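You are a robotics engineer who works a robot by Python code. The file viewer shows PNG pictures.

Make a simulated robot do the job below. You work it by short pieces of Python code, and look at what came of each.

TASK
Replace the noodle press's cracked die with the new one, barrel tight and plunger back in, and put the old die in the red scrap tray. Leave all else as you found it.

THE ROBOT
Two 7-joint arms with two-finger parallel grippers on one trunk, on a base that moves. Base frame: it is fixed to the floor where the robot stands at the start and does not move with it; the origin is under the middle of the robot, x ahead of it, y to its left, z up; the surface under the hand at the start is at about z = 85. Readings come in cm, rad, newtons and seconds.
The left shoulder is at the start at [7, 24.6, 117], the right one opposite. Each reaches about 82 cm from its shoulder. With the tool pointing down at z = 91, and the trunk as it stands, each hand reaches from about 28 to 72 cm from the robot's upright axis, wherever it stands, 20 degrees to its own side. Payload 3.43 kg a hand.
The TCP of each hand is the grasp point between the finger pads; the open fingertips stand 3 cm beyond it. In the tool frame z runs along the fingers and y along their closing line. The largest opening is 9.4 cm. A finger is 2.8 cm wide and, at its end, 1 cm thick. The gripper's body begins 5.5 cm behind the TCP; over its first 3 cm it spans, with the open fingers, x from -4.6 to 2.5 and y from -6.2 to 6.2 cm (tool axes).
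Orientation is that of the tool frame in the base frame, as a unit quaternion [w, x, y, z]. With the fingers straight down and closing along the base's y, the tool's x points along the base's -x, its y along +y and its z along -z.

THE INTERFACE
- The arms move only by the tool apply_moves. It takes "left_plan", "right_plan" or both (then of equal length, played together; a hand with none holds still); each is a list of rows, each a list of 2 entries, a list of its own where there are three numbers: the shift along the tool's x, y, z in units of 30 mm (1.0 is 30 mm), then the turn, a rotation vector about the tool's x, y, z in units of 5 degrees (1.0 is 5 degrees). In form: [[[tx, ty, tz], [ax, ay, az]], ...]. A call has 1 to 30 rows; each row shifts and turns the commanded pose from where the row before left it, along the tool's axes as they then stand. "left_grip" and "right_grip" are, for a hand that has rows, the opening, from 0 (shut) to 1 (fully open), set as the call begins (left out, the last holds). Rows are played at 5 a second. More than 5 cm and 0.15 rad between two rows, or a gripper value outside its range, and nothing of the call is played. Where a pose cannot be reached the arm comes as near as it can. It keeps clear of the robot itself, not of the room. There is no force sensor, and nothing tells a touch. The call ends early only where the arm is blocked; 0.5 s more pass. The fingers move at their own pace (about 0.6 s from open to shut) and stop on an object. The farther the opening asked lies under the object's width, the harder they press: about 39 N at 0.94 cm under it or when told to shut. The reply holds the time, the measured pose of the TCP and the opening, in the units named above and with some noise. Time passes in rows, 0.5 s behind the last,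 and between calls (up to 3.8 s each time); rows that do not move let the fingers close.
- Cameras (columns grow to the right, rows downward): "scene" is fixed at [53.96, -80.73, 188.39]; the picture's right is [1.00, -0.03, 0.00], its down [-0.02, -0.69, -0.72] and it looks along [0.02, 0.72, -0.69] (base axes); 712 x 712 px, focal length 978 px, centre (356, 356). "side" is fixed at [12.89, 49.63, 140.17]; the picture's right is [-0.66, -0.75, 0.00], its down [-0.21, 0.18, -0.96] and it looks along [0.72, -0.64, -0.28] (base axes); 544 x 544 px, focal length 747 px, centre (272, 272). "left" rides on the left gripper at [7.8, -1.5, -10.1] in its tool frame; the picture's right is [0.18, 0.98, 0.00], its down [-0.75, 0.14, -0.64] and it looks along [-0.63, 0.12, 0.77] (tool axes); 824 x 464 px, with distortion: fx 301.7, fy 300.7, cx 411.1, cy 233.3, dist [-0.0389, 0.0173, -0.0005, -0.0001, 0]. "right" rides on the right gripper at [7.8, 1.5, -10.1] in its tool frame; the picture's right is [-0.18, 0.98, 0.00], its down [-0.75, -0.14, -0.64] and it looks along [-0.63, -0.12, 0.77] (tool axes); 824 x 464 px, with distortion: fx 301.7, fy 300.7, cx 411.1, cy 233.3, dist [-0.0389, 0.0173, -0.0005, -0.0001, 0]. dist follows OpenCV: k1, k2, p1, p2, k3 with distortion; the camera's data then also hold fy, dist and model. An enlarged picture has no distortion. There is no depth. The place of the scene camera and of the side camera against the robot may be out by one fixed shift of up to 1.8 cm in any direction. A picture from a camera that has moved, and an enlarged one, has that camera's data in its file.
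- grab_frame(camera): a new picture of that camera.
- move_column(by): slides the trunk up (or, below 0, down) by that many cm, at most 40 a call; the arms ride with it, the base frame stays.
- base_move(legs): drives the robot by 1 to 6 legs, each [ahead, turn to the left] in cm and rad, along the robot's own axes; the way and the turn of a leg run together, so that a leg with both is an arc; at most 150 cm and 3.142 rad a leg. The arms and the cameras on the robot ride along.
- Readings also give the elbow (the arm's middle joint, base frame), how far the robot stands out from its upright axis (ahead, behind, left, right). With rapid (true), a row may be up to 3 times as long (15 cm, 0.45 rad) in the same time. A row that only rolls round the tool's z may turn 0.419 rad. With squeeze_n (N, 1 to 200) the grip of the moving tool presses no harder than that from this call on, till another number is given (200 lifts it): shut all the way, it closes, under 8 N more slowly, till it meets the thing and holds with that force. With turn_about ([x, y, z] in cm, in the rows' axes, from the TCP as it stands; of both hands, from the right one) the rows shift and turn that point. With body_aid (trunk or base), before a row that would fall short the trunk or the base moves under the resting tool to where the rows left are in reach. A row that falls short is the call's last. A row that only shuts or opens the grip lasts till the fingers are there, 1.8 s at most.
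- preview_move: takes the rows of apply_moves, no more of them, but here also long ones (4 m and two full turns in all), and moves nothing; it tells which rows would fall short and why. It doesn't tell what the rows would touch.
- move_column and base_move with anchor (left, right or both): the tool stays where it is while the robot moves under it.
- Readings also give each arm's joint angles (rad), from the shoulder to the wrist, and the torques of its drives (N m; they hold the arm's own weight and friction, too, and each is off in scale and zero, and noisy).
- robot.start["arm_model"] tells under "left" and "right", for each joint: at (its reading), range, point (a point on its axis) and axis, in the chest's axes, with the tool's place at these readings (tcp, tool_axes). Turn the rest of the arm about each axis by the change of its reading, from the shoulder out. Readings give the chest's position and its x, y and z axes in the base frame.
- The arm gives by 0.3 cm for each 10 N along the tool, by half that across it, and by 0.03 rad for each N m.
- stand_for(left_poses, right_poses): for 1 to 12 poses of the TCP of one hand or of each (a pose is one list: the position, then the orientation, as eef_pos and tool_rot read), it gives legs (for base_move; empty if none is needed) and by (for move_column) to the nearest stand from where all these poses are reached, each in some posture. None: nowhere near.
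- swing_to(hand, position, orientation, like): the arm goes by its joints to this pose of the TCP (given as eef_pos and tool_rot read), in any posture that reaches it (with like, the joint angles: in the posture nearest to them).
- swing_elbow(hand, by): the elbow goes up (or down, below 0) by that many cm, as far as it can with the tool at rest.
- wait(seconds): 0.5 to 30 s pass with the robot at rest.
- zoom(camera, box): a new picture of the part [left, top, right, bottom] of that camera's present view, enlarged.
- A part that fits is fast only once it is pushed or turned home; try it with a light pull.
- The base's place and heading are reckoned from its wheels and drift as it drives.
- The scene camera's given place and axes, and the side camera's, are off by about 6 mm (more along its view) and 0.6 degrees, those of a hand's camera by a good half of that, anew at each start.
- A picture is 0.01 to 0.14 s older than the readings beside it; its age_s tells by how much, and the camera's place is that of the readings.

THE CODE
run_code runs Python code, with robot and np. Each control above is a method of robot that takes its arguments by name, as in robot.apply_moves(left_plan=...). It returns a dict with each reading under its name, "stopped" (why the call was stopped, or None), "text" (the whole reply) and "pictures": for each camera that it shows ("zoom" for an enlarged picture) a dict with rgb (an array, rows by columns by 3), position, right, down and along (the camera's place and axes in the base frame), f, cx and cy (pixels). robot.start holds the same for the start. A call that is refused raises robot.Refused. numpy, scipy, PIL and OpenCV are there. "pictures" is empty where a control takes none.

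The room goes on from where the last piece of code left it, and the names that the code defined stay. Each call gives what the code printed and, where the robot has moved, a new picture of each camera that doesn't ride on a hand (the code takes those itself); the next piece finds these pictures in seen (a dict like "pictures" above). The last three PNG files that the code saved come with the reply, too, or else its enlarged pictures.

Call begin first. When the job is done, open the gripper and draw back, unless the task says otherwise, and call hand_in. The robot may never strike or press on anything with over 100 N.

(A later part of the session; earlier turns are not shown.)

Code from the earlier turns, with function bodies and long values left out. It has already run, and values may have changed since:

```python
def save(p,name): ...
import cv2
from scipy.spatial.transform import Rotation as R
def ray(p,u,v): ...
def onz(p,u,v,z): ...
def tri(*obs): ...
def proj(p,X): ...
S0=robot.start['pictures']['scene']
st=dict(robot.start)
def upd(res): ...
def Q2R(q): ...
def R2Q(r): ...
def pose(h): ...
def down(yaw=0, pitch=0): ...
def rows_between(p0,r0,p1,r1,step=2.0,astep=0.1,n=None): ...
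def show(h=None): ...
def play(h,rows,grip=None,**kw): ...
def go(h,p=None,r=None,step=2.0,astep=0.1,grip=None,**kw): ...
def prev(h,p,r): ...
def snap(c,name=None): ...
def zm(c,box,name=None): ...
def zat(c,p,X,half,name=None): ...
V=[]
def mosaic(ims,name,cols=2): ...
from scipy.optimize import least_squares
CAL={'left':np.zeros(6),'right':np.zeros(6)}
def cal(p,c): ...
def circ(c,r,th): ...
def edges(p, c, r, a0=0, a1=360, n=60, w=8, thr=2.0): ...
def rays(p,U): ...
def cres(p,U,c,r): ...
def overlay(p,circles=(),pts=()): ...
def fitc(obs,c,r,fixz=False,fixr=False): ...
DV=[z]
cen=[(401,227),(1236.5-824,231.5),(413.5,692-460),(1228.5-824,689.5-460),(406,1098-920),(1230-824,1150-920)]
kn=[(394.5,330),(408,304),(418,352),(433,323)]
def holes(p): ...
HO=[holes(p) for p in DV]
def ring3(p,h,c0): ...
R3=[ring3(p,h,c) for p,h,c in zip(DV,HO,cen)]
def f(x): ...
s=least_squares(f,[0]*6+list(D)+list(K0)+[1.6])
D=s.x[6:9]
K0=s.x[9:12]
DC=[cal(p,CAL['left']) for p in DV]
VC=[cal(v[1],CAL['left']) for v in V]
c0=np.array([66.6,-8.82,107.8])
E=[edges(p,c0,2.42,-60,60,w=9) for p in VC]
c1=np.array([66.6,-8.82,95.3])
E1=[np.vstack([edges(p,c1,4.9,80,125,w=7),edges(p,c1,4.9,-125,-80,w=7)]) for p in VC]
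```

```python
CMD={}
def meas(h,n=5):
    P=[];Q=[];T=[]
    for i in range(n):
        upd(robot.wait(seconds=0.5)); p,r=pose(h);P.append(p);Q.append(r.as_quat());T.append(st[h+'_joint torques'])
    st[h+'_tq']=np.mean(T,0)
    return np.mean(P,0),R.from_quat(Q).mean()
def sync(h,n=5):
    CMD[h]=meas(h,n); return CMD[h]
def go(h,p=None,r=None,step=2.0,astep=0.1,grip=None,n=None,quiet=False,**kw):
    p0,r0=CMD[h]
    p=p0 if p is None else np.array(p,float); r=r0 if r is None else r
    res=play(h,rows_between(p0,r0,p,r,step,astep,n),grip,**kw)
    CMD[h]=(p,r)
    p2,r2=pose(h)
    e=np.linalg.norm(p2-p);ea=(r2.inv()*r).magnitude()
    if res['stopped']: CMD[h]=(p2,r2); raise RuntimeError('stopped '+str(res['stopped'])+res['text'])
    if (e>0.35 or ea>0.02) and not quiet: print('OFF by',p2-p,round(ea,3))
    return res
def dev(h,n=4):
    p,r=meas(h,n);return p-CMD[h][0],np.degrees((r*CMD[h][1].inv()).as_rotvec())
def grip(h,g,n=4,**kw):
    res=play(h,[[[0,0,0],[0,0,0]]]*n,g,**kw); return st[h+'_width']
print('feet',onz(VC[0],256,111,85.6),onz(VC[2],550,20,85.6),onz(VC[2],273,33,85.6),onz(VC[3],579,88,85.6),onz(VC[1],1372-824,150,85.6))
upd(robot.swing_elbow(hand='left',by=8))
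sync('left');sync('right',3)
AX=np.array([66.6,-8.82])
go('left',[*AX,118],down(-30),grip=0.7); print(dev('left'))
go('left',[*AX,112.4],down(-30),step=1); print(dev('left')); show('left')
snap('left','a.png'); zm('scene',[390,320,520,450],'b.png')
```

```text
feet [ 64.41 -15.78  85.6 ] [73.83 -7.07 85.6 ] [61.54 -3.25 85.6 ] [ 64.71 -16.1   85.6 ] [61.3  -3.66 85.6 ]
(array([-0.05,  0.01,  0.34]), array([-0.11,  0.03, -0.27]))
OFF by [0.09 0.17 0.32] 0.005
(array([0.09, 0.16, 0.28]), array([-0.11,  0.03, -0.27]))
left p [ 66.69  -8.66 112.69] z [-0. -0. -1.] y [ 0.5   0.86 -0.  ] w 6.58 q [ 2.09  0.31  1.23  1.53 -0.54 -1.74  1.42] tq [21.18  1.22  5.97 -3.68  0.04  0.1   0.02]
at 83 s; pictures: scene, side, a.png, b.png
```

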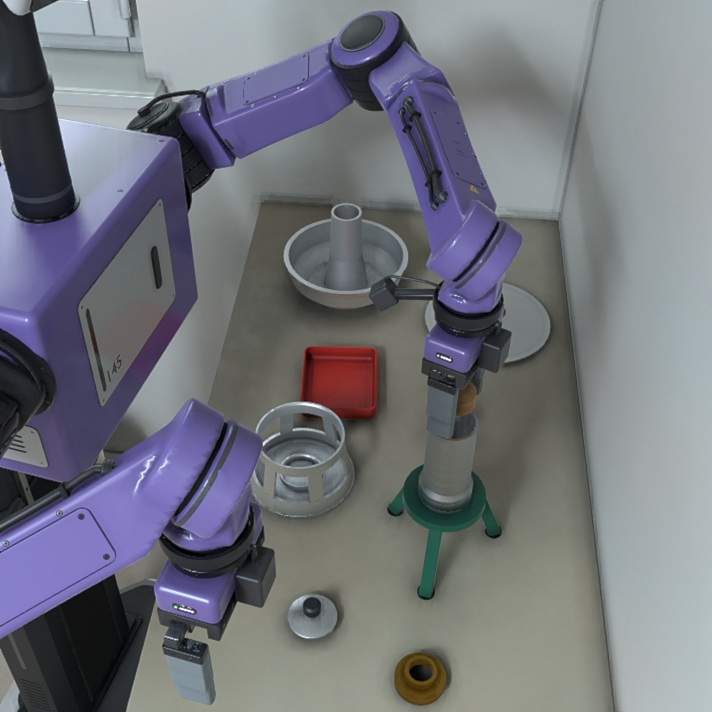

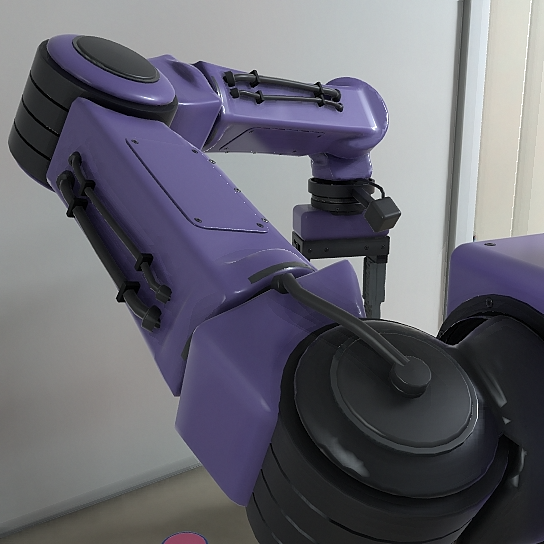

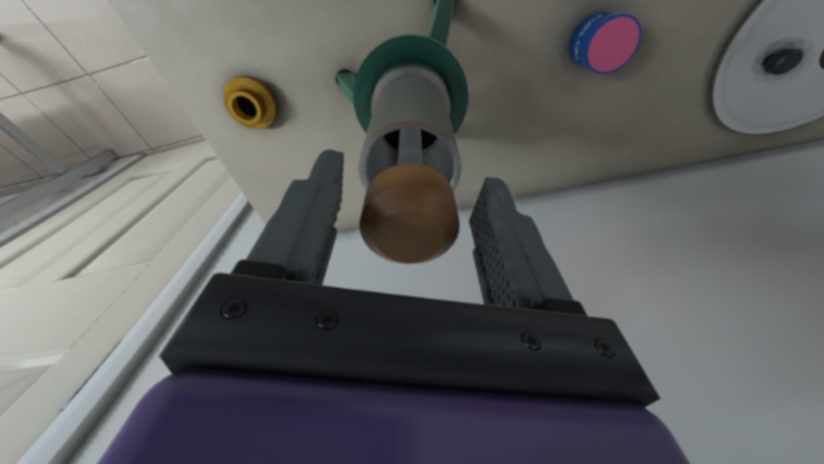

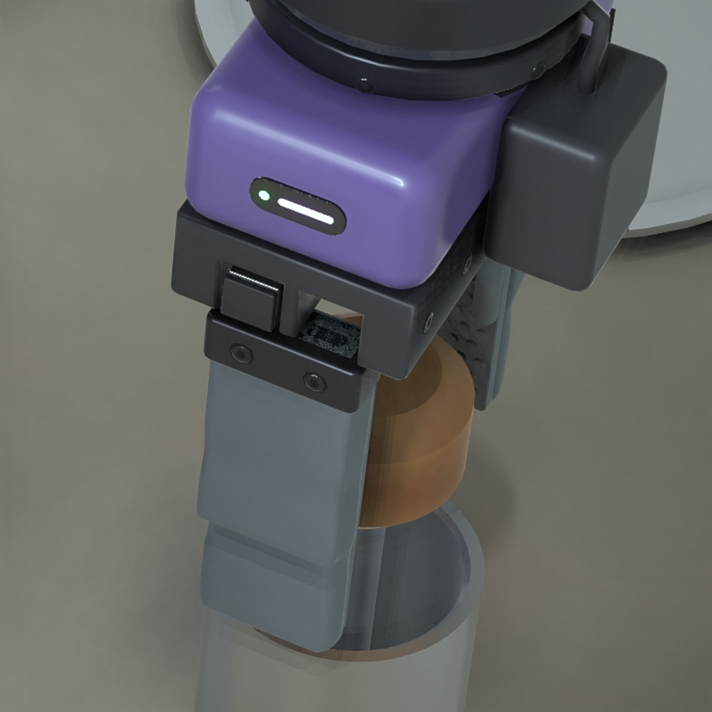

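```python
def fine(h,p,r,tol=0.06,it=2):
    p=np.array(p,float)
    for i in range(it):
        sync(h)
        if np.linalg.norm(CMD[h][0]-p)<tol and (CMD[h][1].inv()*r).magnitude()<0.003: break
        go(h,p,r,step=1,quiet=True)
    d=dev(h); print('fine',h,d); return d
fine('left',[*AX,112.2],down(-30))
print('w',grip('left',0,8,squeeze_n=25)); print(dev('left'),st['left_tq'])
KN0=snap('left')
go('left',[*AX,115.2],step=0.5); print(dev('left'),st['left_tq'],st['left_width'])
snap('left','a.png'); zm('scene',[340,340,560,610],'b.png')
```

```text
fine left (array([ 0.04,  0.01, -0.08]), array([-0.08,  0.14,  0.09]))
w 4.17
(array([ 0.07, -0.02, -0.1 ]), array([0.06, 0.22, 0.09])) [21.23  1.09  6.18 -3.58  0.    0.21  0.06]
(array([0.12, 0.01, 0.03]), array([0.06, 0.22, 0.09])) [22.35  1.66  6.62 -4.05 -0.01  0.11  0.07] 4.17
at 100 s; pictures: scene, side, a.png, b.png
```

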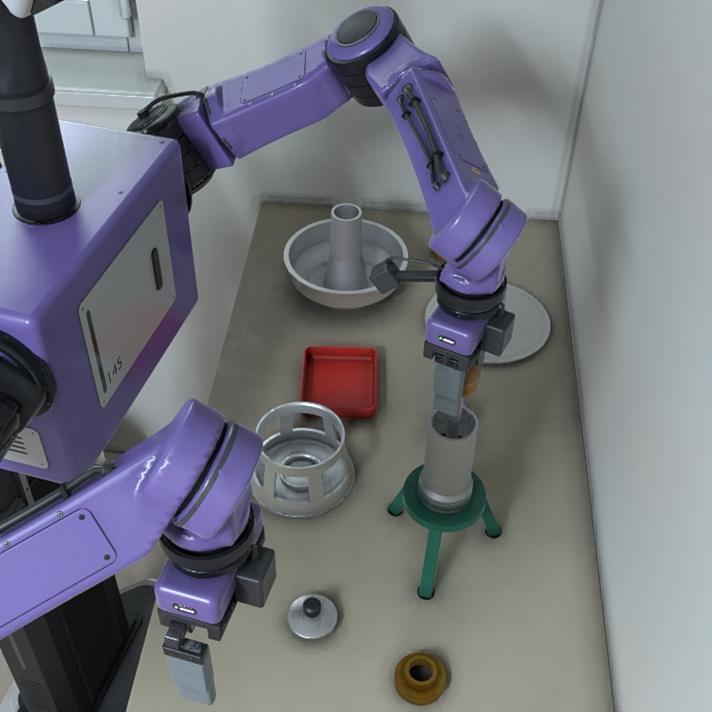

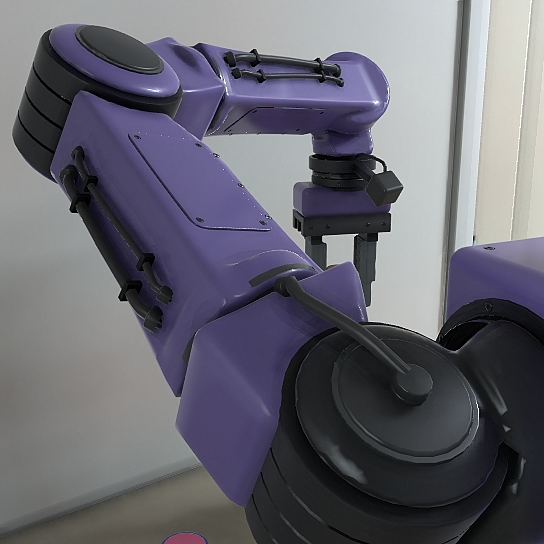

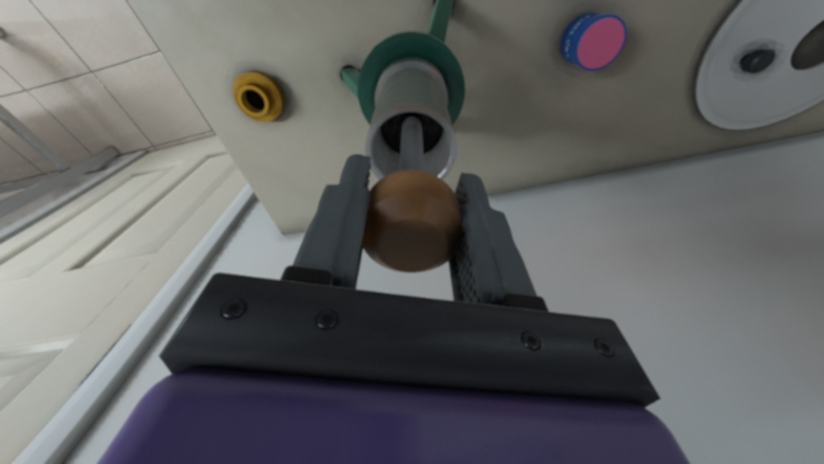

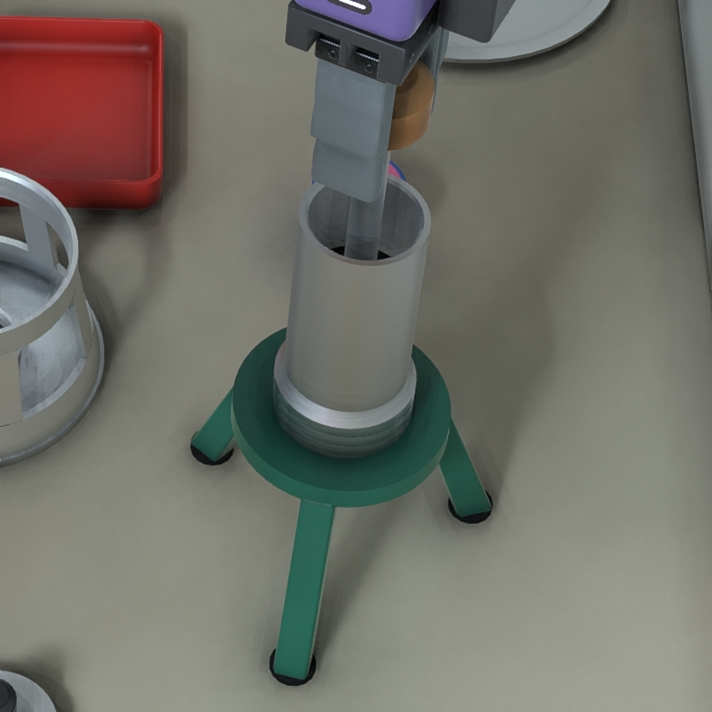

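```python
go('left',[*AX,120],step=0.7); print(dev('left',2),st['left_tq'],st['left_width'])
zm('scene',[340,300,560,610],'a.png')
go('left',[*AX,126],step=0.7); print(dev('left',2),st['left_tq'],st['left_width'])
snap('left','b.png'); PZ=zm('scene',[380,270,530,470],'c.png')
```

```text
(array([ 0.17, -0.16,  0.04]), array([0.2 , 0.3 , 0.09])) [22.11  2.13  6.27 -4.66 -0.08  0.12  0.14] 4.17
(array([ 0.11,  0.05, -0.07]), array([0.06, 0.22, 0.09])) [21.25  2.56  5.45 -5.05 -0.04  0.14  0.11] 4.17
at 106 s; pictures: scene, side, a.png, b.png, c.png
```

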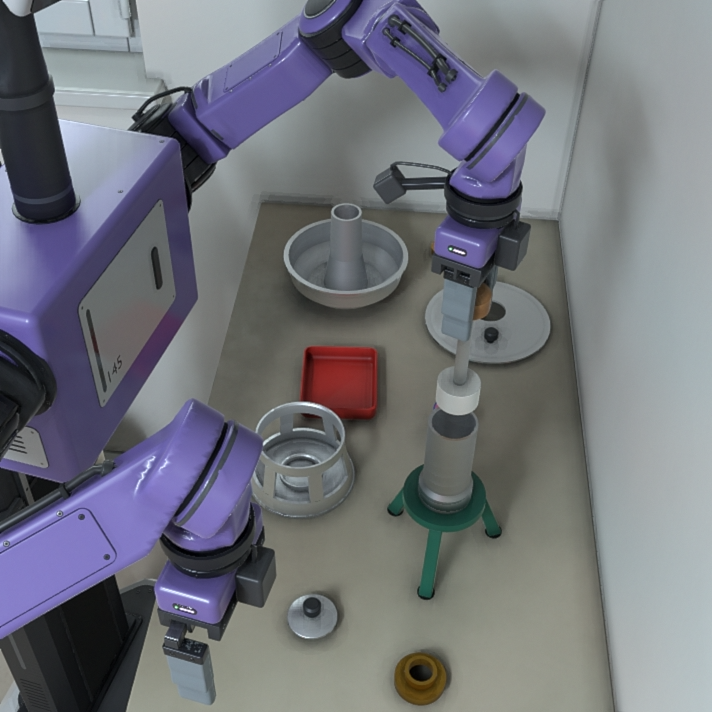

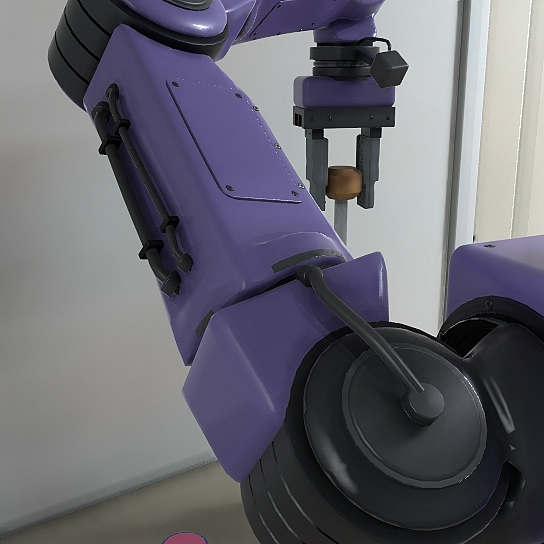

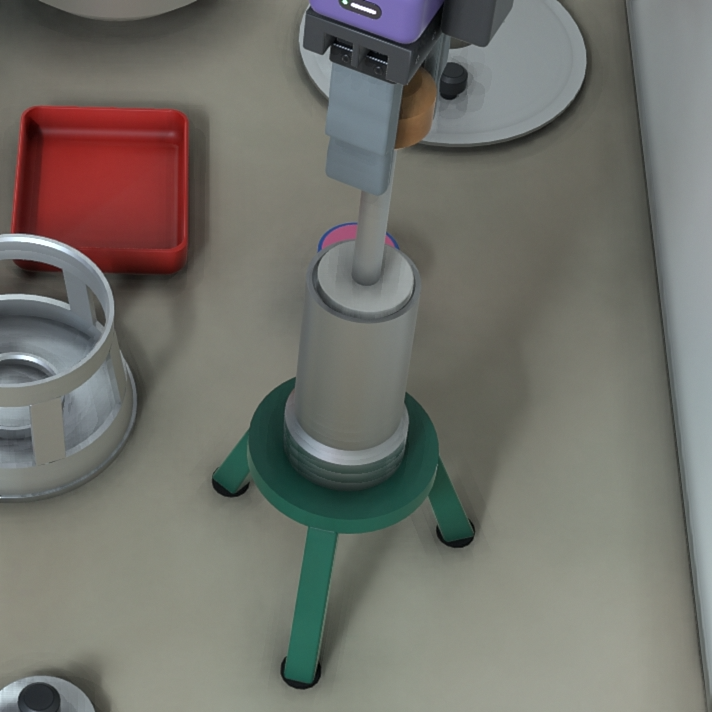

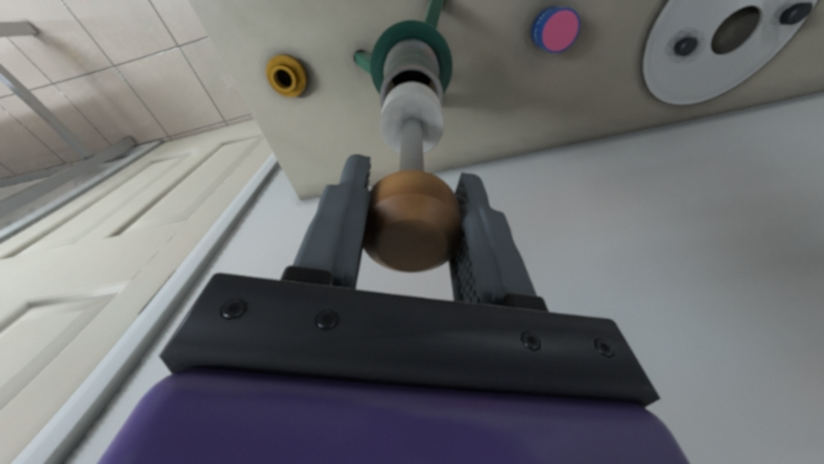

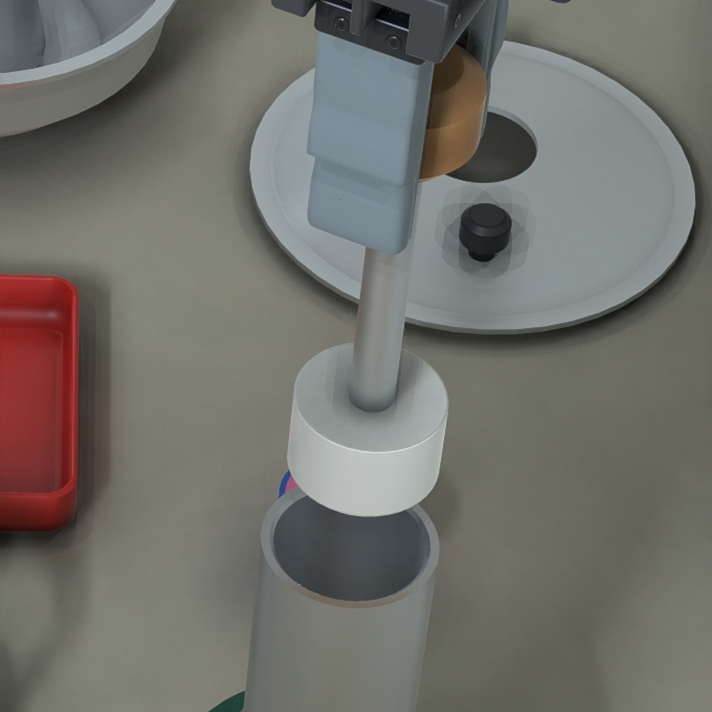

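```python
o,d=ray(PZ,350,543.5);X=np.array([*AX,108.2]);SH=(X-o)-d*((X-o)@d);print('scene shift',SH)
def sc(p): q=dict(p);q['position']=np.array(p['position'])+SH;return q
def ony(p,u,v,y): o,d=ray(p,u,v);return o+d*(y-o[1])/d[1]
q=sc(PZ)
print('piston top',ony(q,371,397,AX[1]),'r',(ony(q,448,403,AX[1])-ony(q,294,392,AX[1]))[0]/2)
print('barrel r',(ony(q,439,548,AX[1])-ony(q,261,540,AX[1]))[0]/2,(ony(q,429,548,AX[1])-ony(q,273,540,AX[1]))[0]/2)
print('piston top front',ony(q,368,452,AX[1]-2.25),'bottom front',ony(q,364,516,AX[1]-2.25))
PL=zm('left',[300,60,520,190],'a.png')
for pp in ([79,17,104],[78,4,98]): print(prev('left',pp,down(-10)))
```

```text
scene shift [ 0.06 -0.24 -0.21]
piston top [ 66.78  -8.82 114.65] r 2.309141746226203
barrel r 2.7765864641850655 2.435077200086731
piston top front [ 66.46 -11.07 114.65] bottom front [ 66.54 -11.07 111.9 ]
every row is in reach
every row is in reach
at 106 s; pictures: scene, side, a.png
```

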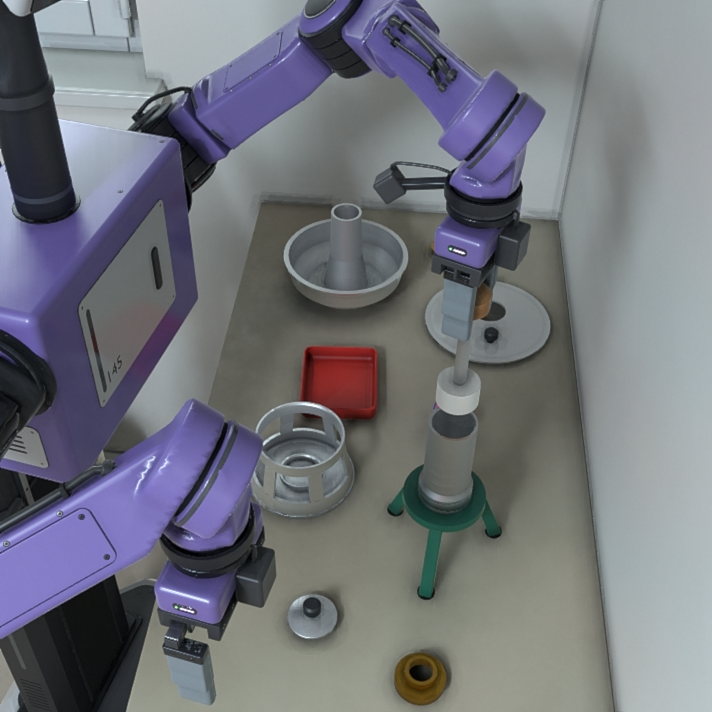

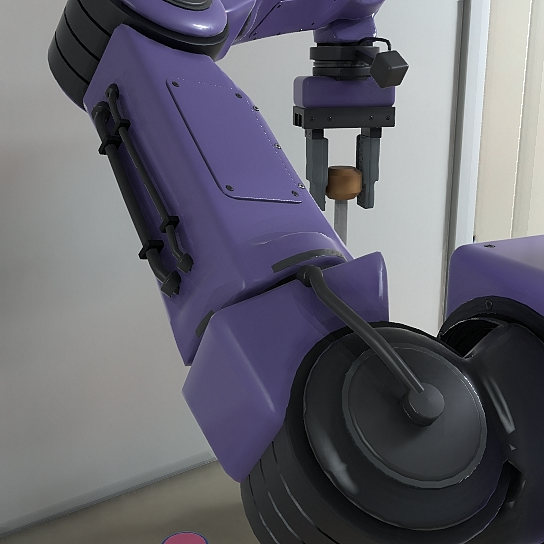

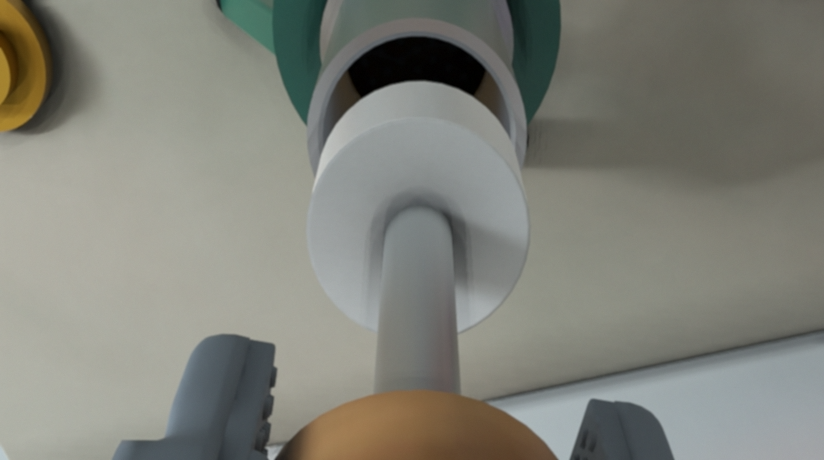

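```python
print('lid front',onz(sc(S0),490,362,85.2),'wall',onz(sc(S0),577,370,85.1),onz(sc(S0),588,470,85.1), 'can',onz(VC[1],1319-824,456,89.5))
PS=np.array([77.5,16.0])
go('left',[*PS,122],down(-10),step=2)
go('left',[*PS,100.8],step=1.5); print(dev('left',3),st['left_tq'],st['left_elbow']); 
snap('left','a.png'); q=sc(zm('scene',[440,290,580,430],'b.png'))
```

```text
lid front [76.95 24.07 85.2 ] wall [89.78 22.13 85.1 ] [87.64  2.93 85.1 ] can [69.46  9.6  89.5 ]
(array([ 0.14, -0.11,  0.01]), array([-0.09,  0.24,  0.02])) [21.37 -2.45  7.53 -1.91  0.02  0.08  0.05] [56.63, 41.43, 126.71]
at 114 s; pictures: scene, side, a.png, b.png
```

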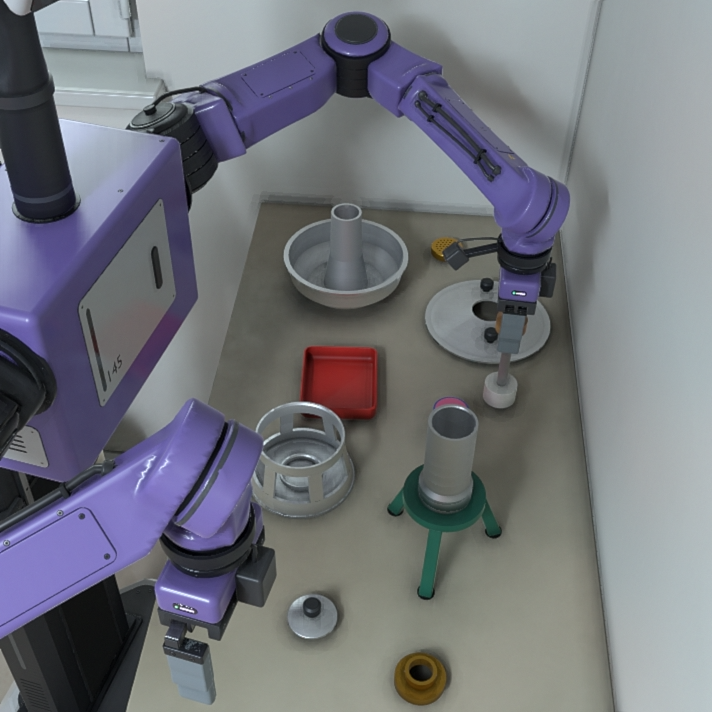

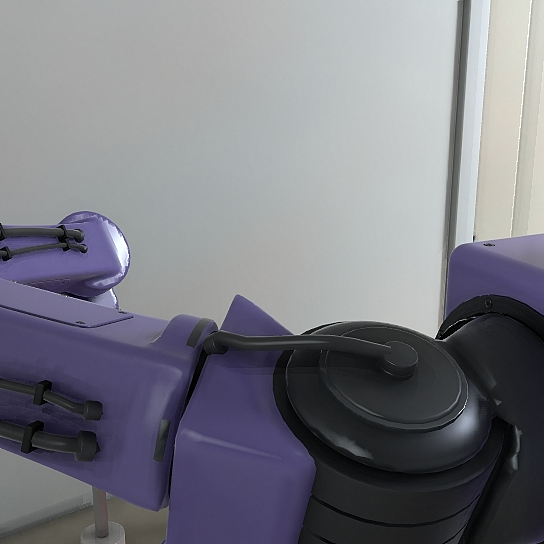

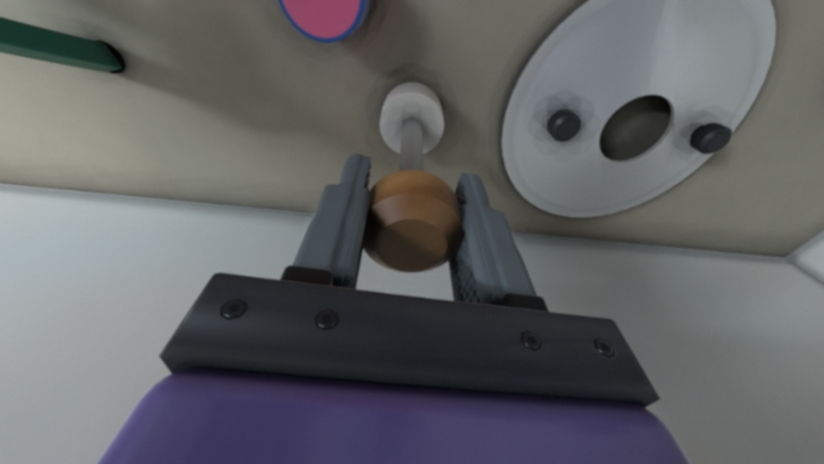

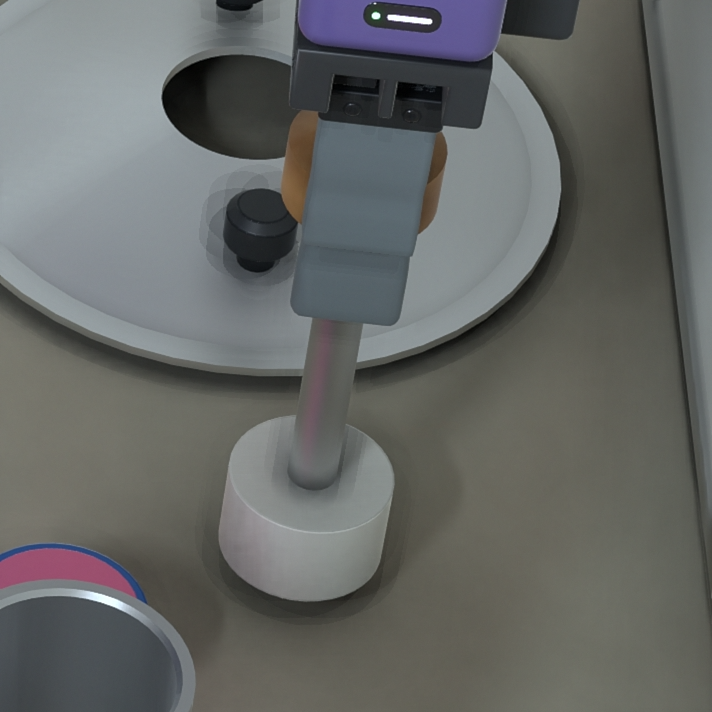

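```python
def descend(h,xy,zs,jt=0,drop=1.5,n=3):
    t0=None
    for z in zs:
        go(h,[*xy,z],step=0.3,quiet=True); d=dev(h,n); t=st[h+'_tq']
        print(round(z,2),d[0],d[1],t)
        if t0 is None: t0=t
        elif abs(t0[jt]-t[jt])>drop: print('contact');return z
descend('left',PS,np.arange(100.1,98.6,-0.2))
q=sc(zm('scene',[440,290,580,430],'b.png'))
```

```text
100.1 [ 0.06  0.01 -0.01] [-0.09  0.24  0.02] [21.06 -2.46  7.67 -1.91 -0.01  0.1   0.08]
99.9 [-0.07 -0.14 -0.03] [-0.09  0.24  0.02] [21.21 -2.44  7.74 -1.95  0.01  0.12  0.06]
99.7 [0.   0.   0.03] [-0.09  0.24  0.02] [20.99 -2.28  7.62 -1.64  0.02  0.09  0.08]
99.5 [0.   0.   0.18] [-0.1   0.12  0.02] [18.73 -2.3   6.28 -1.44  0.01  0.18  0.1 ]
contact
at 123 s; pictures: scene, side, b.png
```

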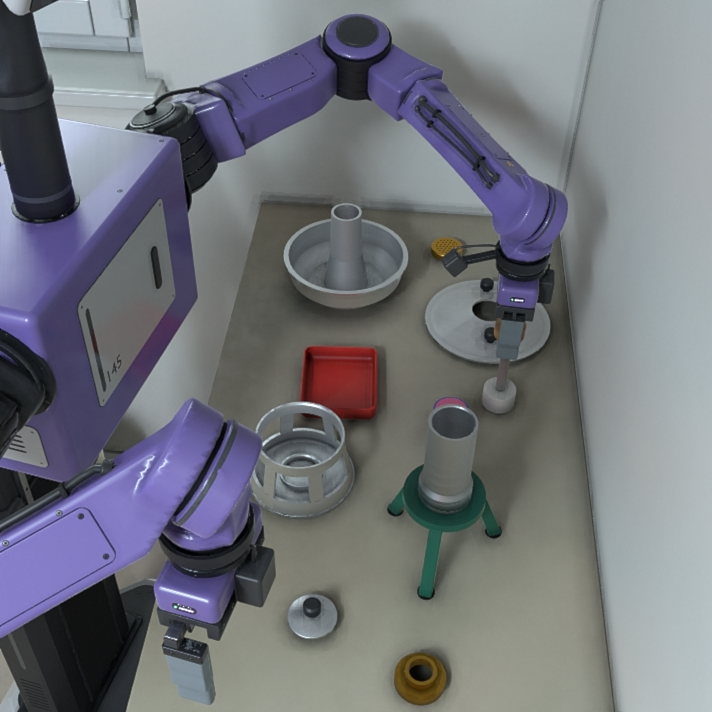

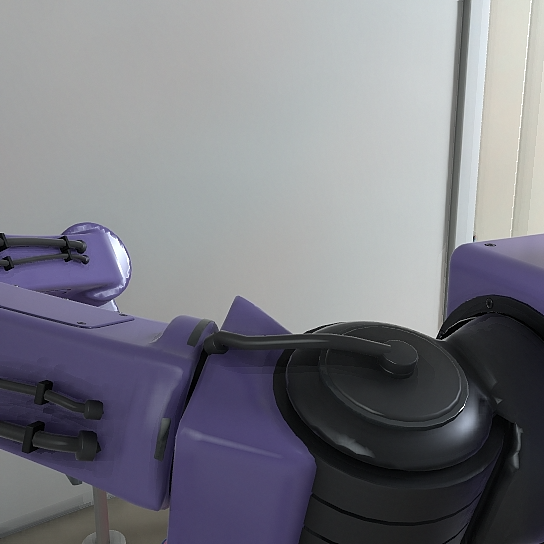

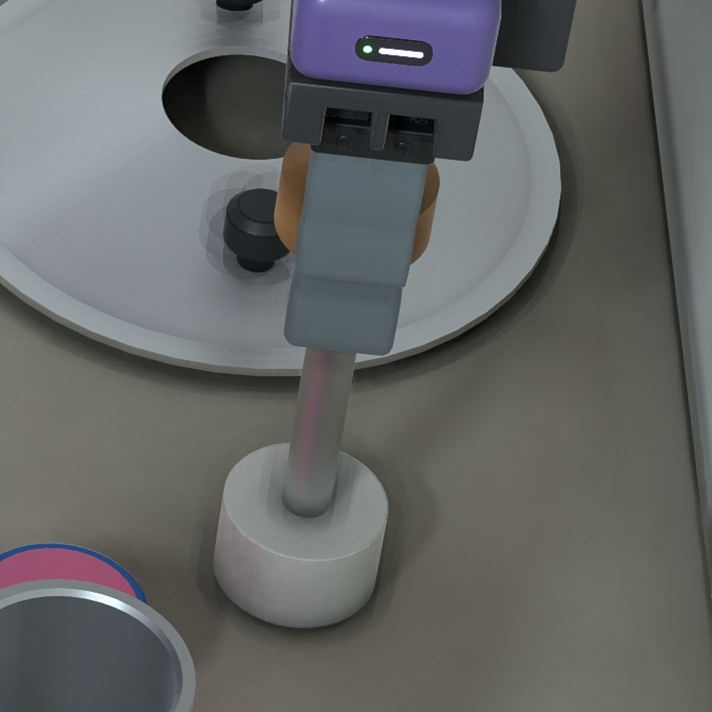

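```python
go('left',[*PS,99.62],step=0.3)
grip('left',0.52,3); grip('left',0.72,3)
go('left',[*PS,108],step=1.2)
PLV=snap('left','a.png')
go('left',[*PS,118],step=2,grip=1.0)
go('left',[AX[0]+7.2,AX[1]-1.5,118],down(-20),step=2); upd(robot.wait(seconds=0.5))
go('left',[AX[0]+3.0,AX[1]-1.0,120],down(-20,-12),step=2); upd(robot.wait(seconds=0.5))
p=snap('left','b.png'); zat('left',p,[*AX,102],60,'c.png'); show('left')
```

```text
left p [ 69.75  -9.95 120.2 ] z [-0.2   0.07 -0.98] y [ 0.34  0.94 -0.  ] w 9.32 q [ 2.09  0.1   1.23  1.01 -0.04 -2.22  1.61] tq [23.39  1.6   4.71 -4.08  0.09  0.07  0.04]
at 134 s; pictures: scene, side, a.png, b.png, c.png
```

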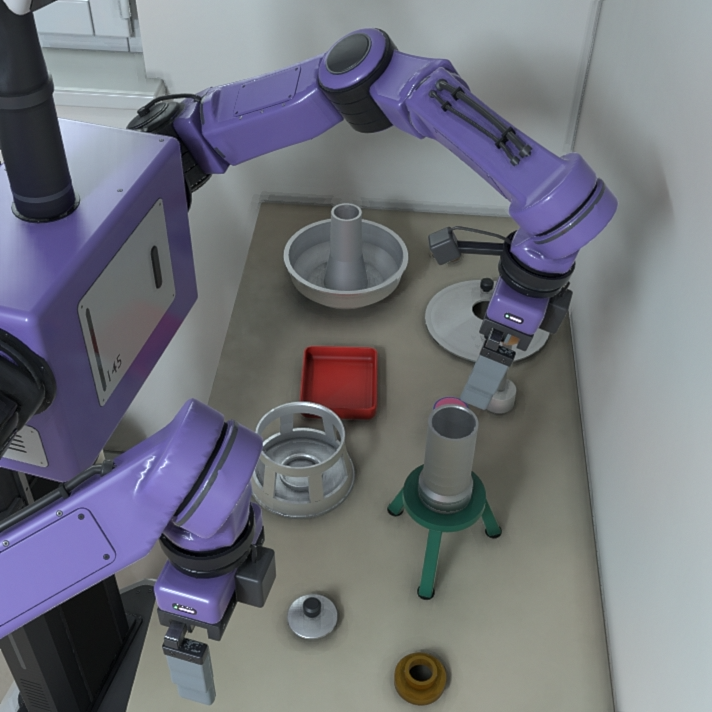

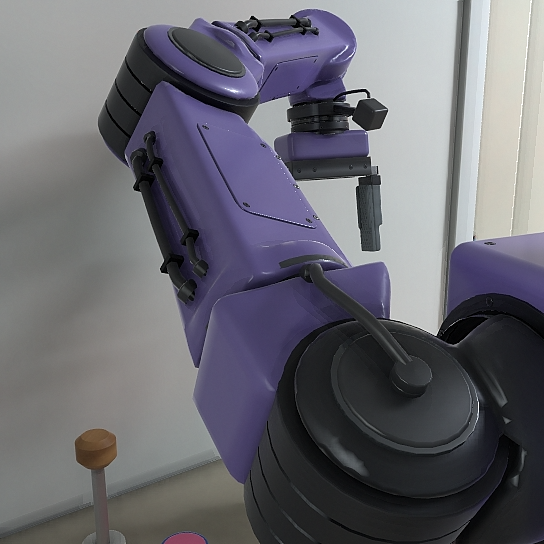

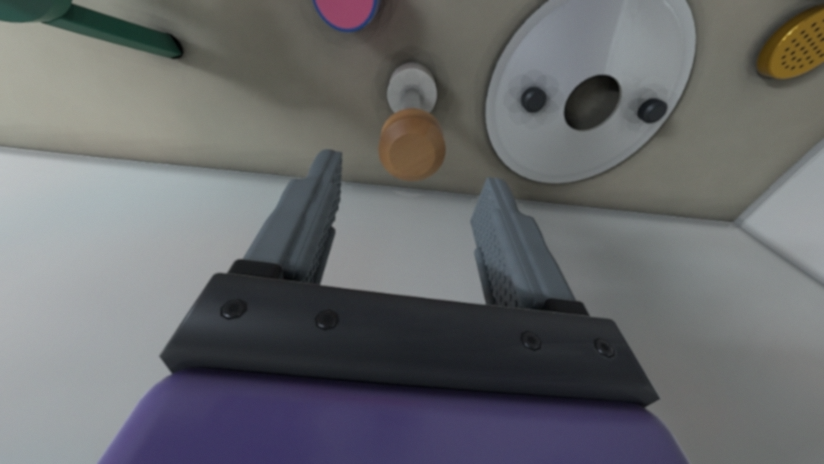

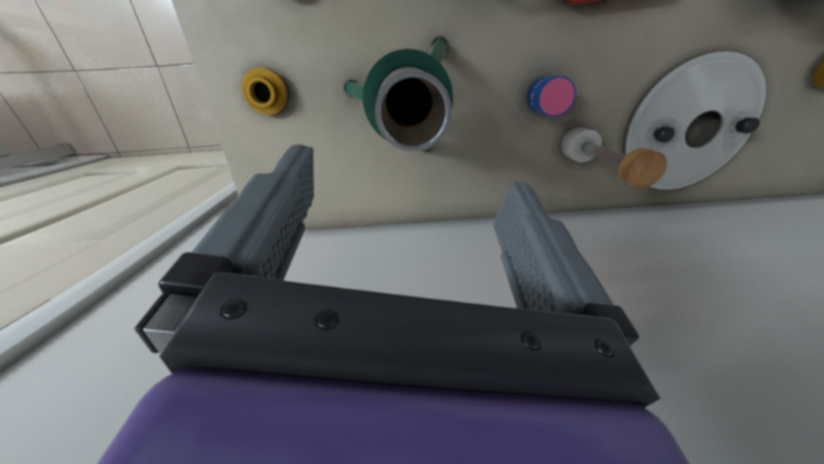

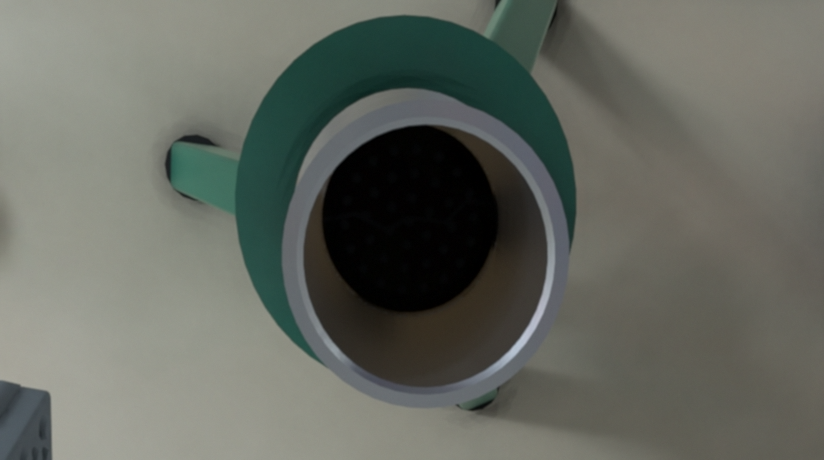

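```python
go('left',[*AX,120],down(-30))
az=np.radians(-106.2);U=np.array([np.cos(az),np.sin(az),0])
RH=down(-106.2,-58);ZH=RH.apply([0,0,1]);PH=np.array([*AX,90.3])+5.5*U;print(PH,ZH)
print(prev('right',PH-12*ZH+[0,0,6],RH))
go('right',PH-12*ZH+[0,0,6],RH,step=2,astep=0.1,grip=0.5); show('right'); print(st['right_elbow'])
p=snap('right','a.png')
```

```text
[ 65.07 -14.1   90.3 ] [ 0.24  0.81 -0.53]
every row is in reach
right p [ 62.23 -24.05 102.64] z [ 0.24  0.81 -0.53] y [ 0.96 -0.28 -0.  ] w 4.74 q [ 1.87  1.    0.96  1.77 -0.08 -0.94  1.81] tq [14.53 -0.91  8.84 -1.63  0.38  0.35 -0.05]
[27.72, -48.72, 125.03]
at 139 s; pictures: scene, side, a.png
```

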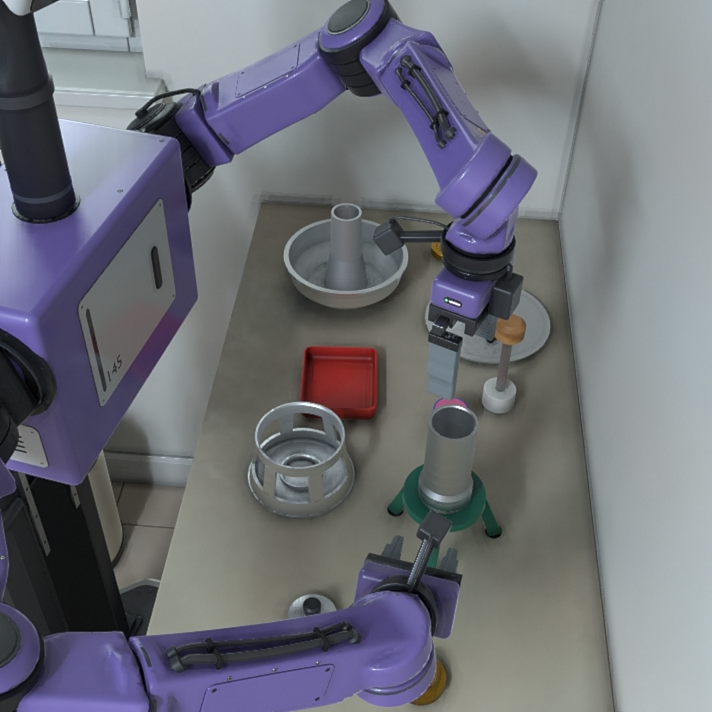

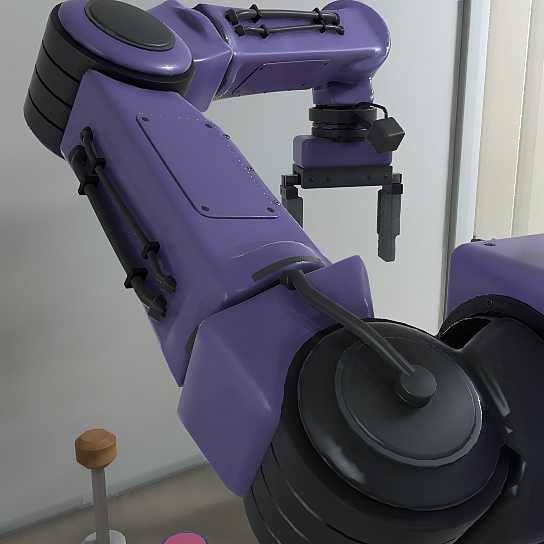

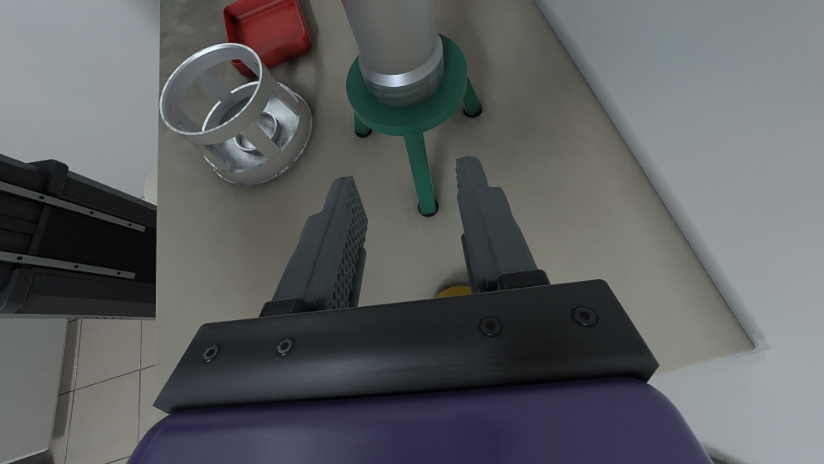

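```python
RA=snap('right')
go('right',PH-7*ZH+[0,0,2],RH,step=1.5)
fine('right',PH-5*ZH,RH)
p=snap('right'); RB=p
T=np.array([-U[1],U[0],0])
leg=[np.array([*AX,85.5+t*8.7])+(7.4-3.5*t)*U for t in np.linspace(0,1,12)]
z=zat('right',p,PH,110); RBz=z
mosaic([overlay(RA,[([*AX,95.6],4.95)],[proj(RA,leg)]),overlay(p,[([*AX,95.6],4.95)],[proj(p,leg)]),overlay(z,[([*AX,95.6],4.95)],[proj(z,leg)]),snap('left')],'a.png')
```

```text
fine right (array([-0.07,  0.05,  0.02]), array([ 0.18, -0.  ,  0.23]))
at 150 s; pictures: scene, side, a.png
```

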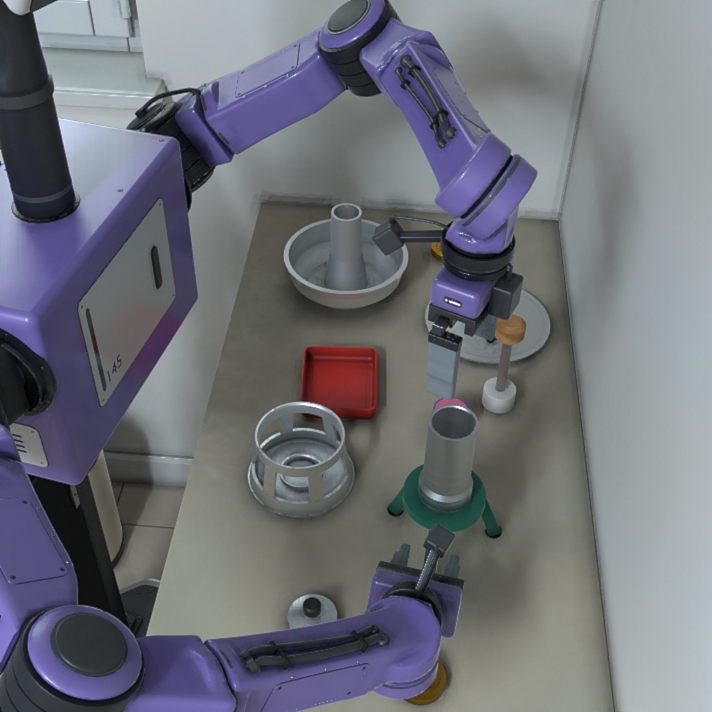

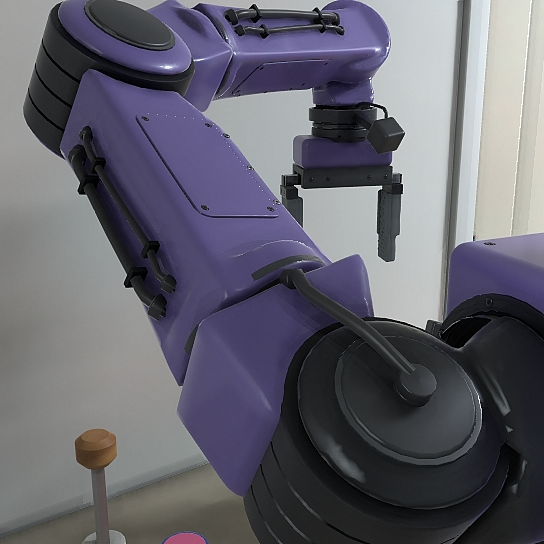

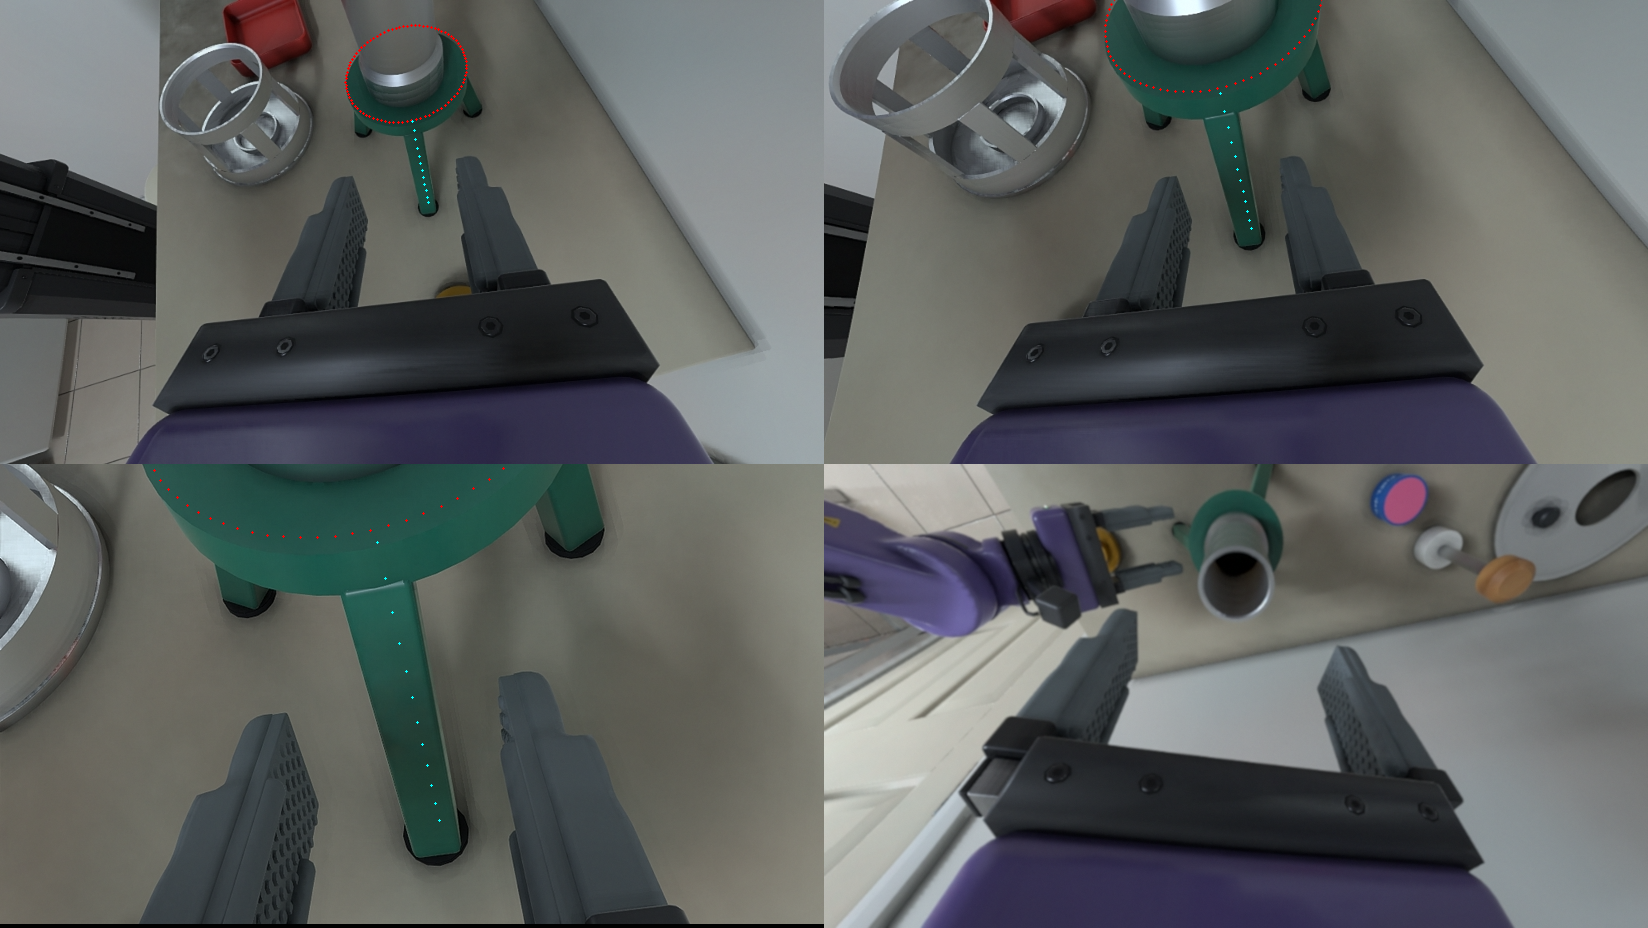

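```python
go('right',PH,RH,step=0.8); print(dev('right'),st['right_tq'])
a=snap('right')
print('w',grip('right',0.25,3,squeeze_n=10),grip('right',0,8,squeeze_n=10)); print(dev('right'),st['right_tq'])
print('w',grip('right',0,4,squeeze_n=200)); print(dev('right'),st['right_tq'])
b=snap('right'); c=snap('left'); d=zat('left',c,[65,-14,92],70)
mosaic([a,b,c,overlay(cal(d,CAL['left']),[([*AX,95.6],4.95),([*AX,108.2],2.44)])],'a.png')
```

```text
(array([-0.18,  0.08,  0.1 ]), array([0.2 , 0.14, 0.31])) [16.41  1.18  8.74 -0.55  0.32  0.1  -0.01]
w 2.32 2.08
(array([ 0.05, -0.08,  0.16]), array([ 0.16,  0.05, -0.04])) [15.32  0.74  7.66  0.64  0.16 -0.46 -0.03]
w 2.05
(array([ 0.05, -0.08,  0.16]), array([ 0.22,  0.09, -0.  ])) [15.14  0.8   7.44  0.36  0.09 -0.38  0.01]
at 163 s; pictures: scene, side, a.png
```

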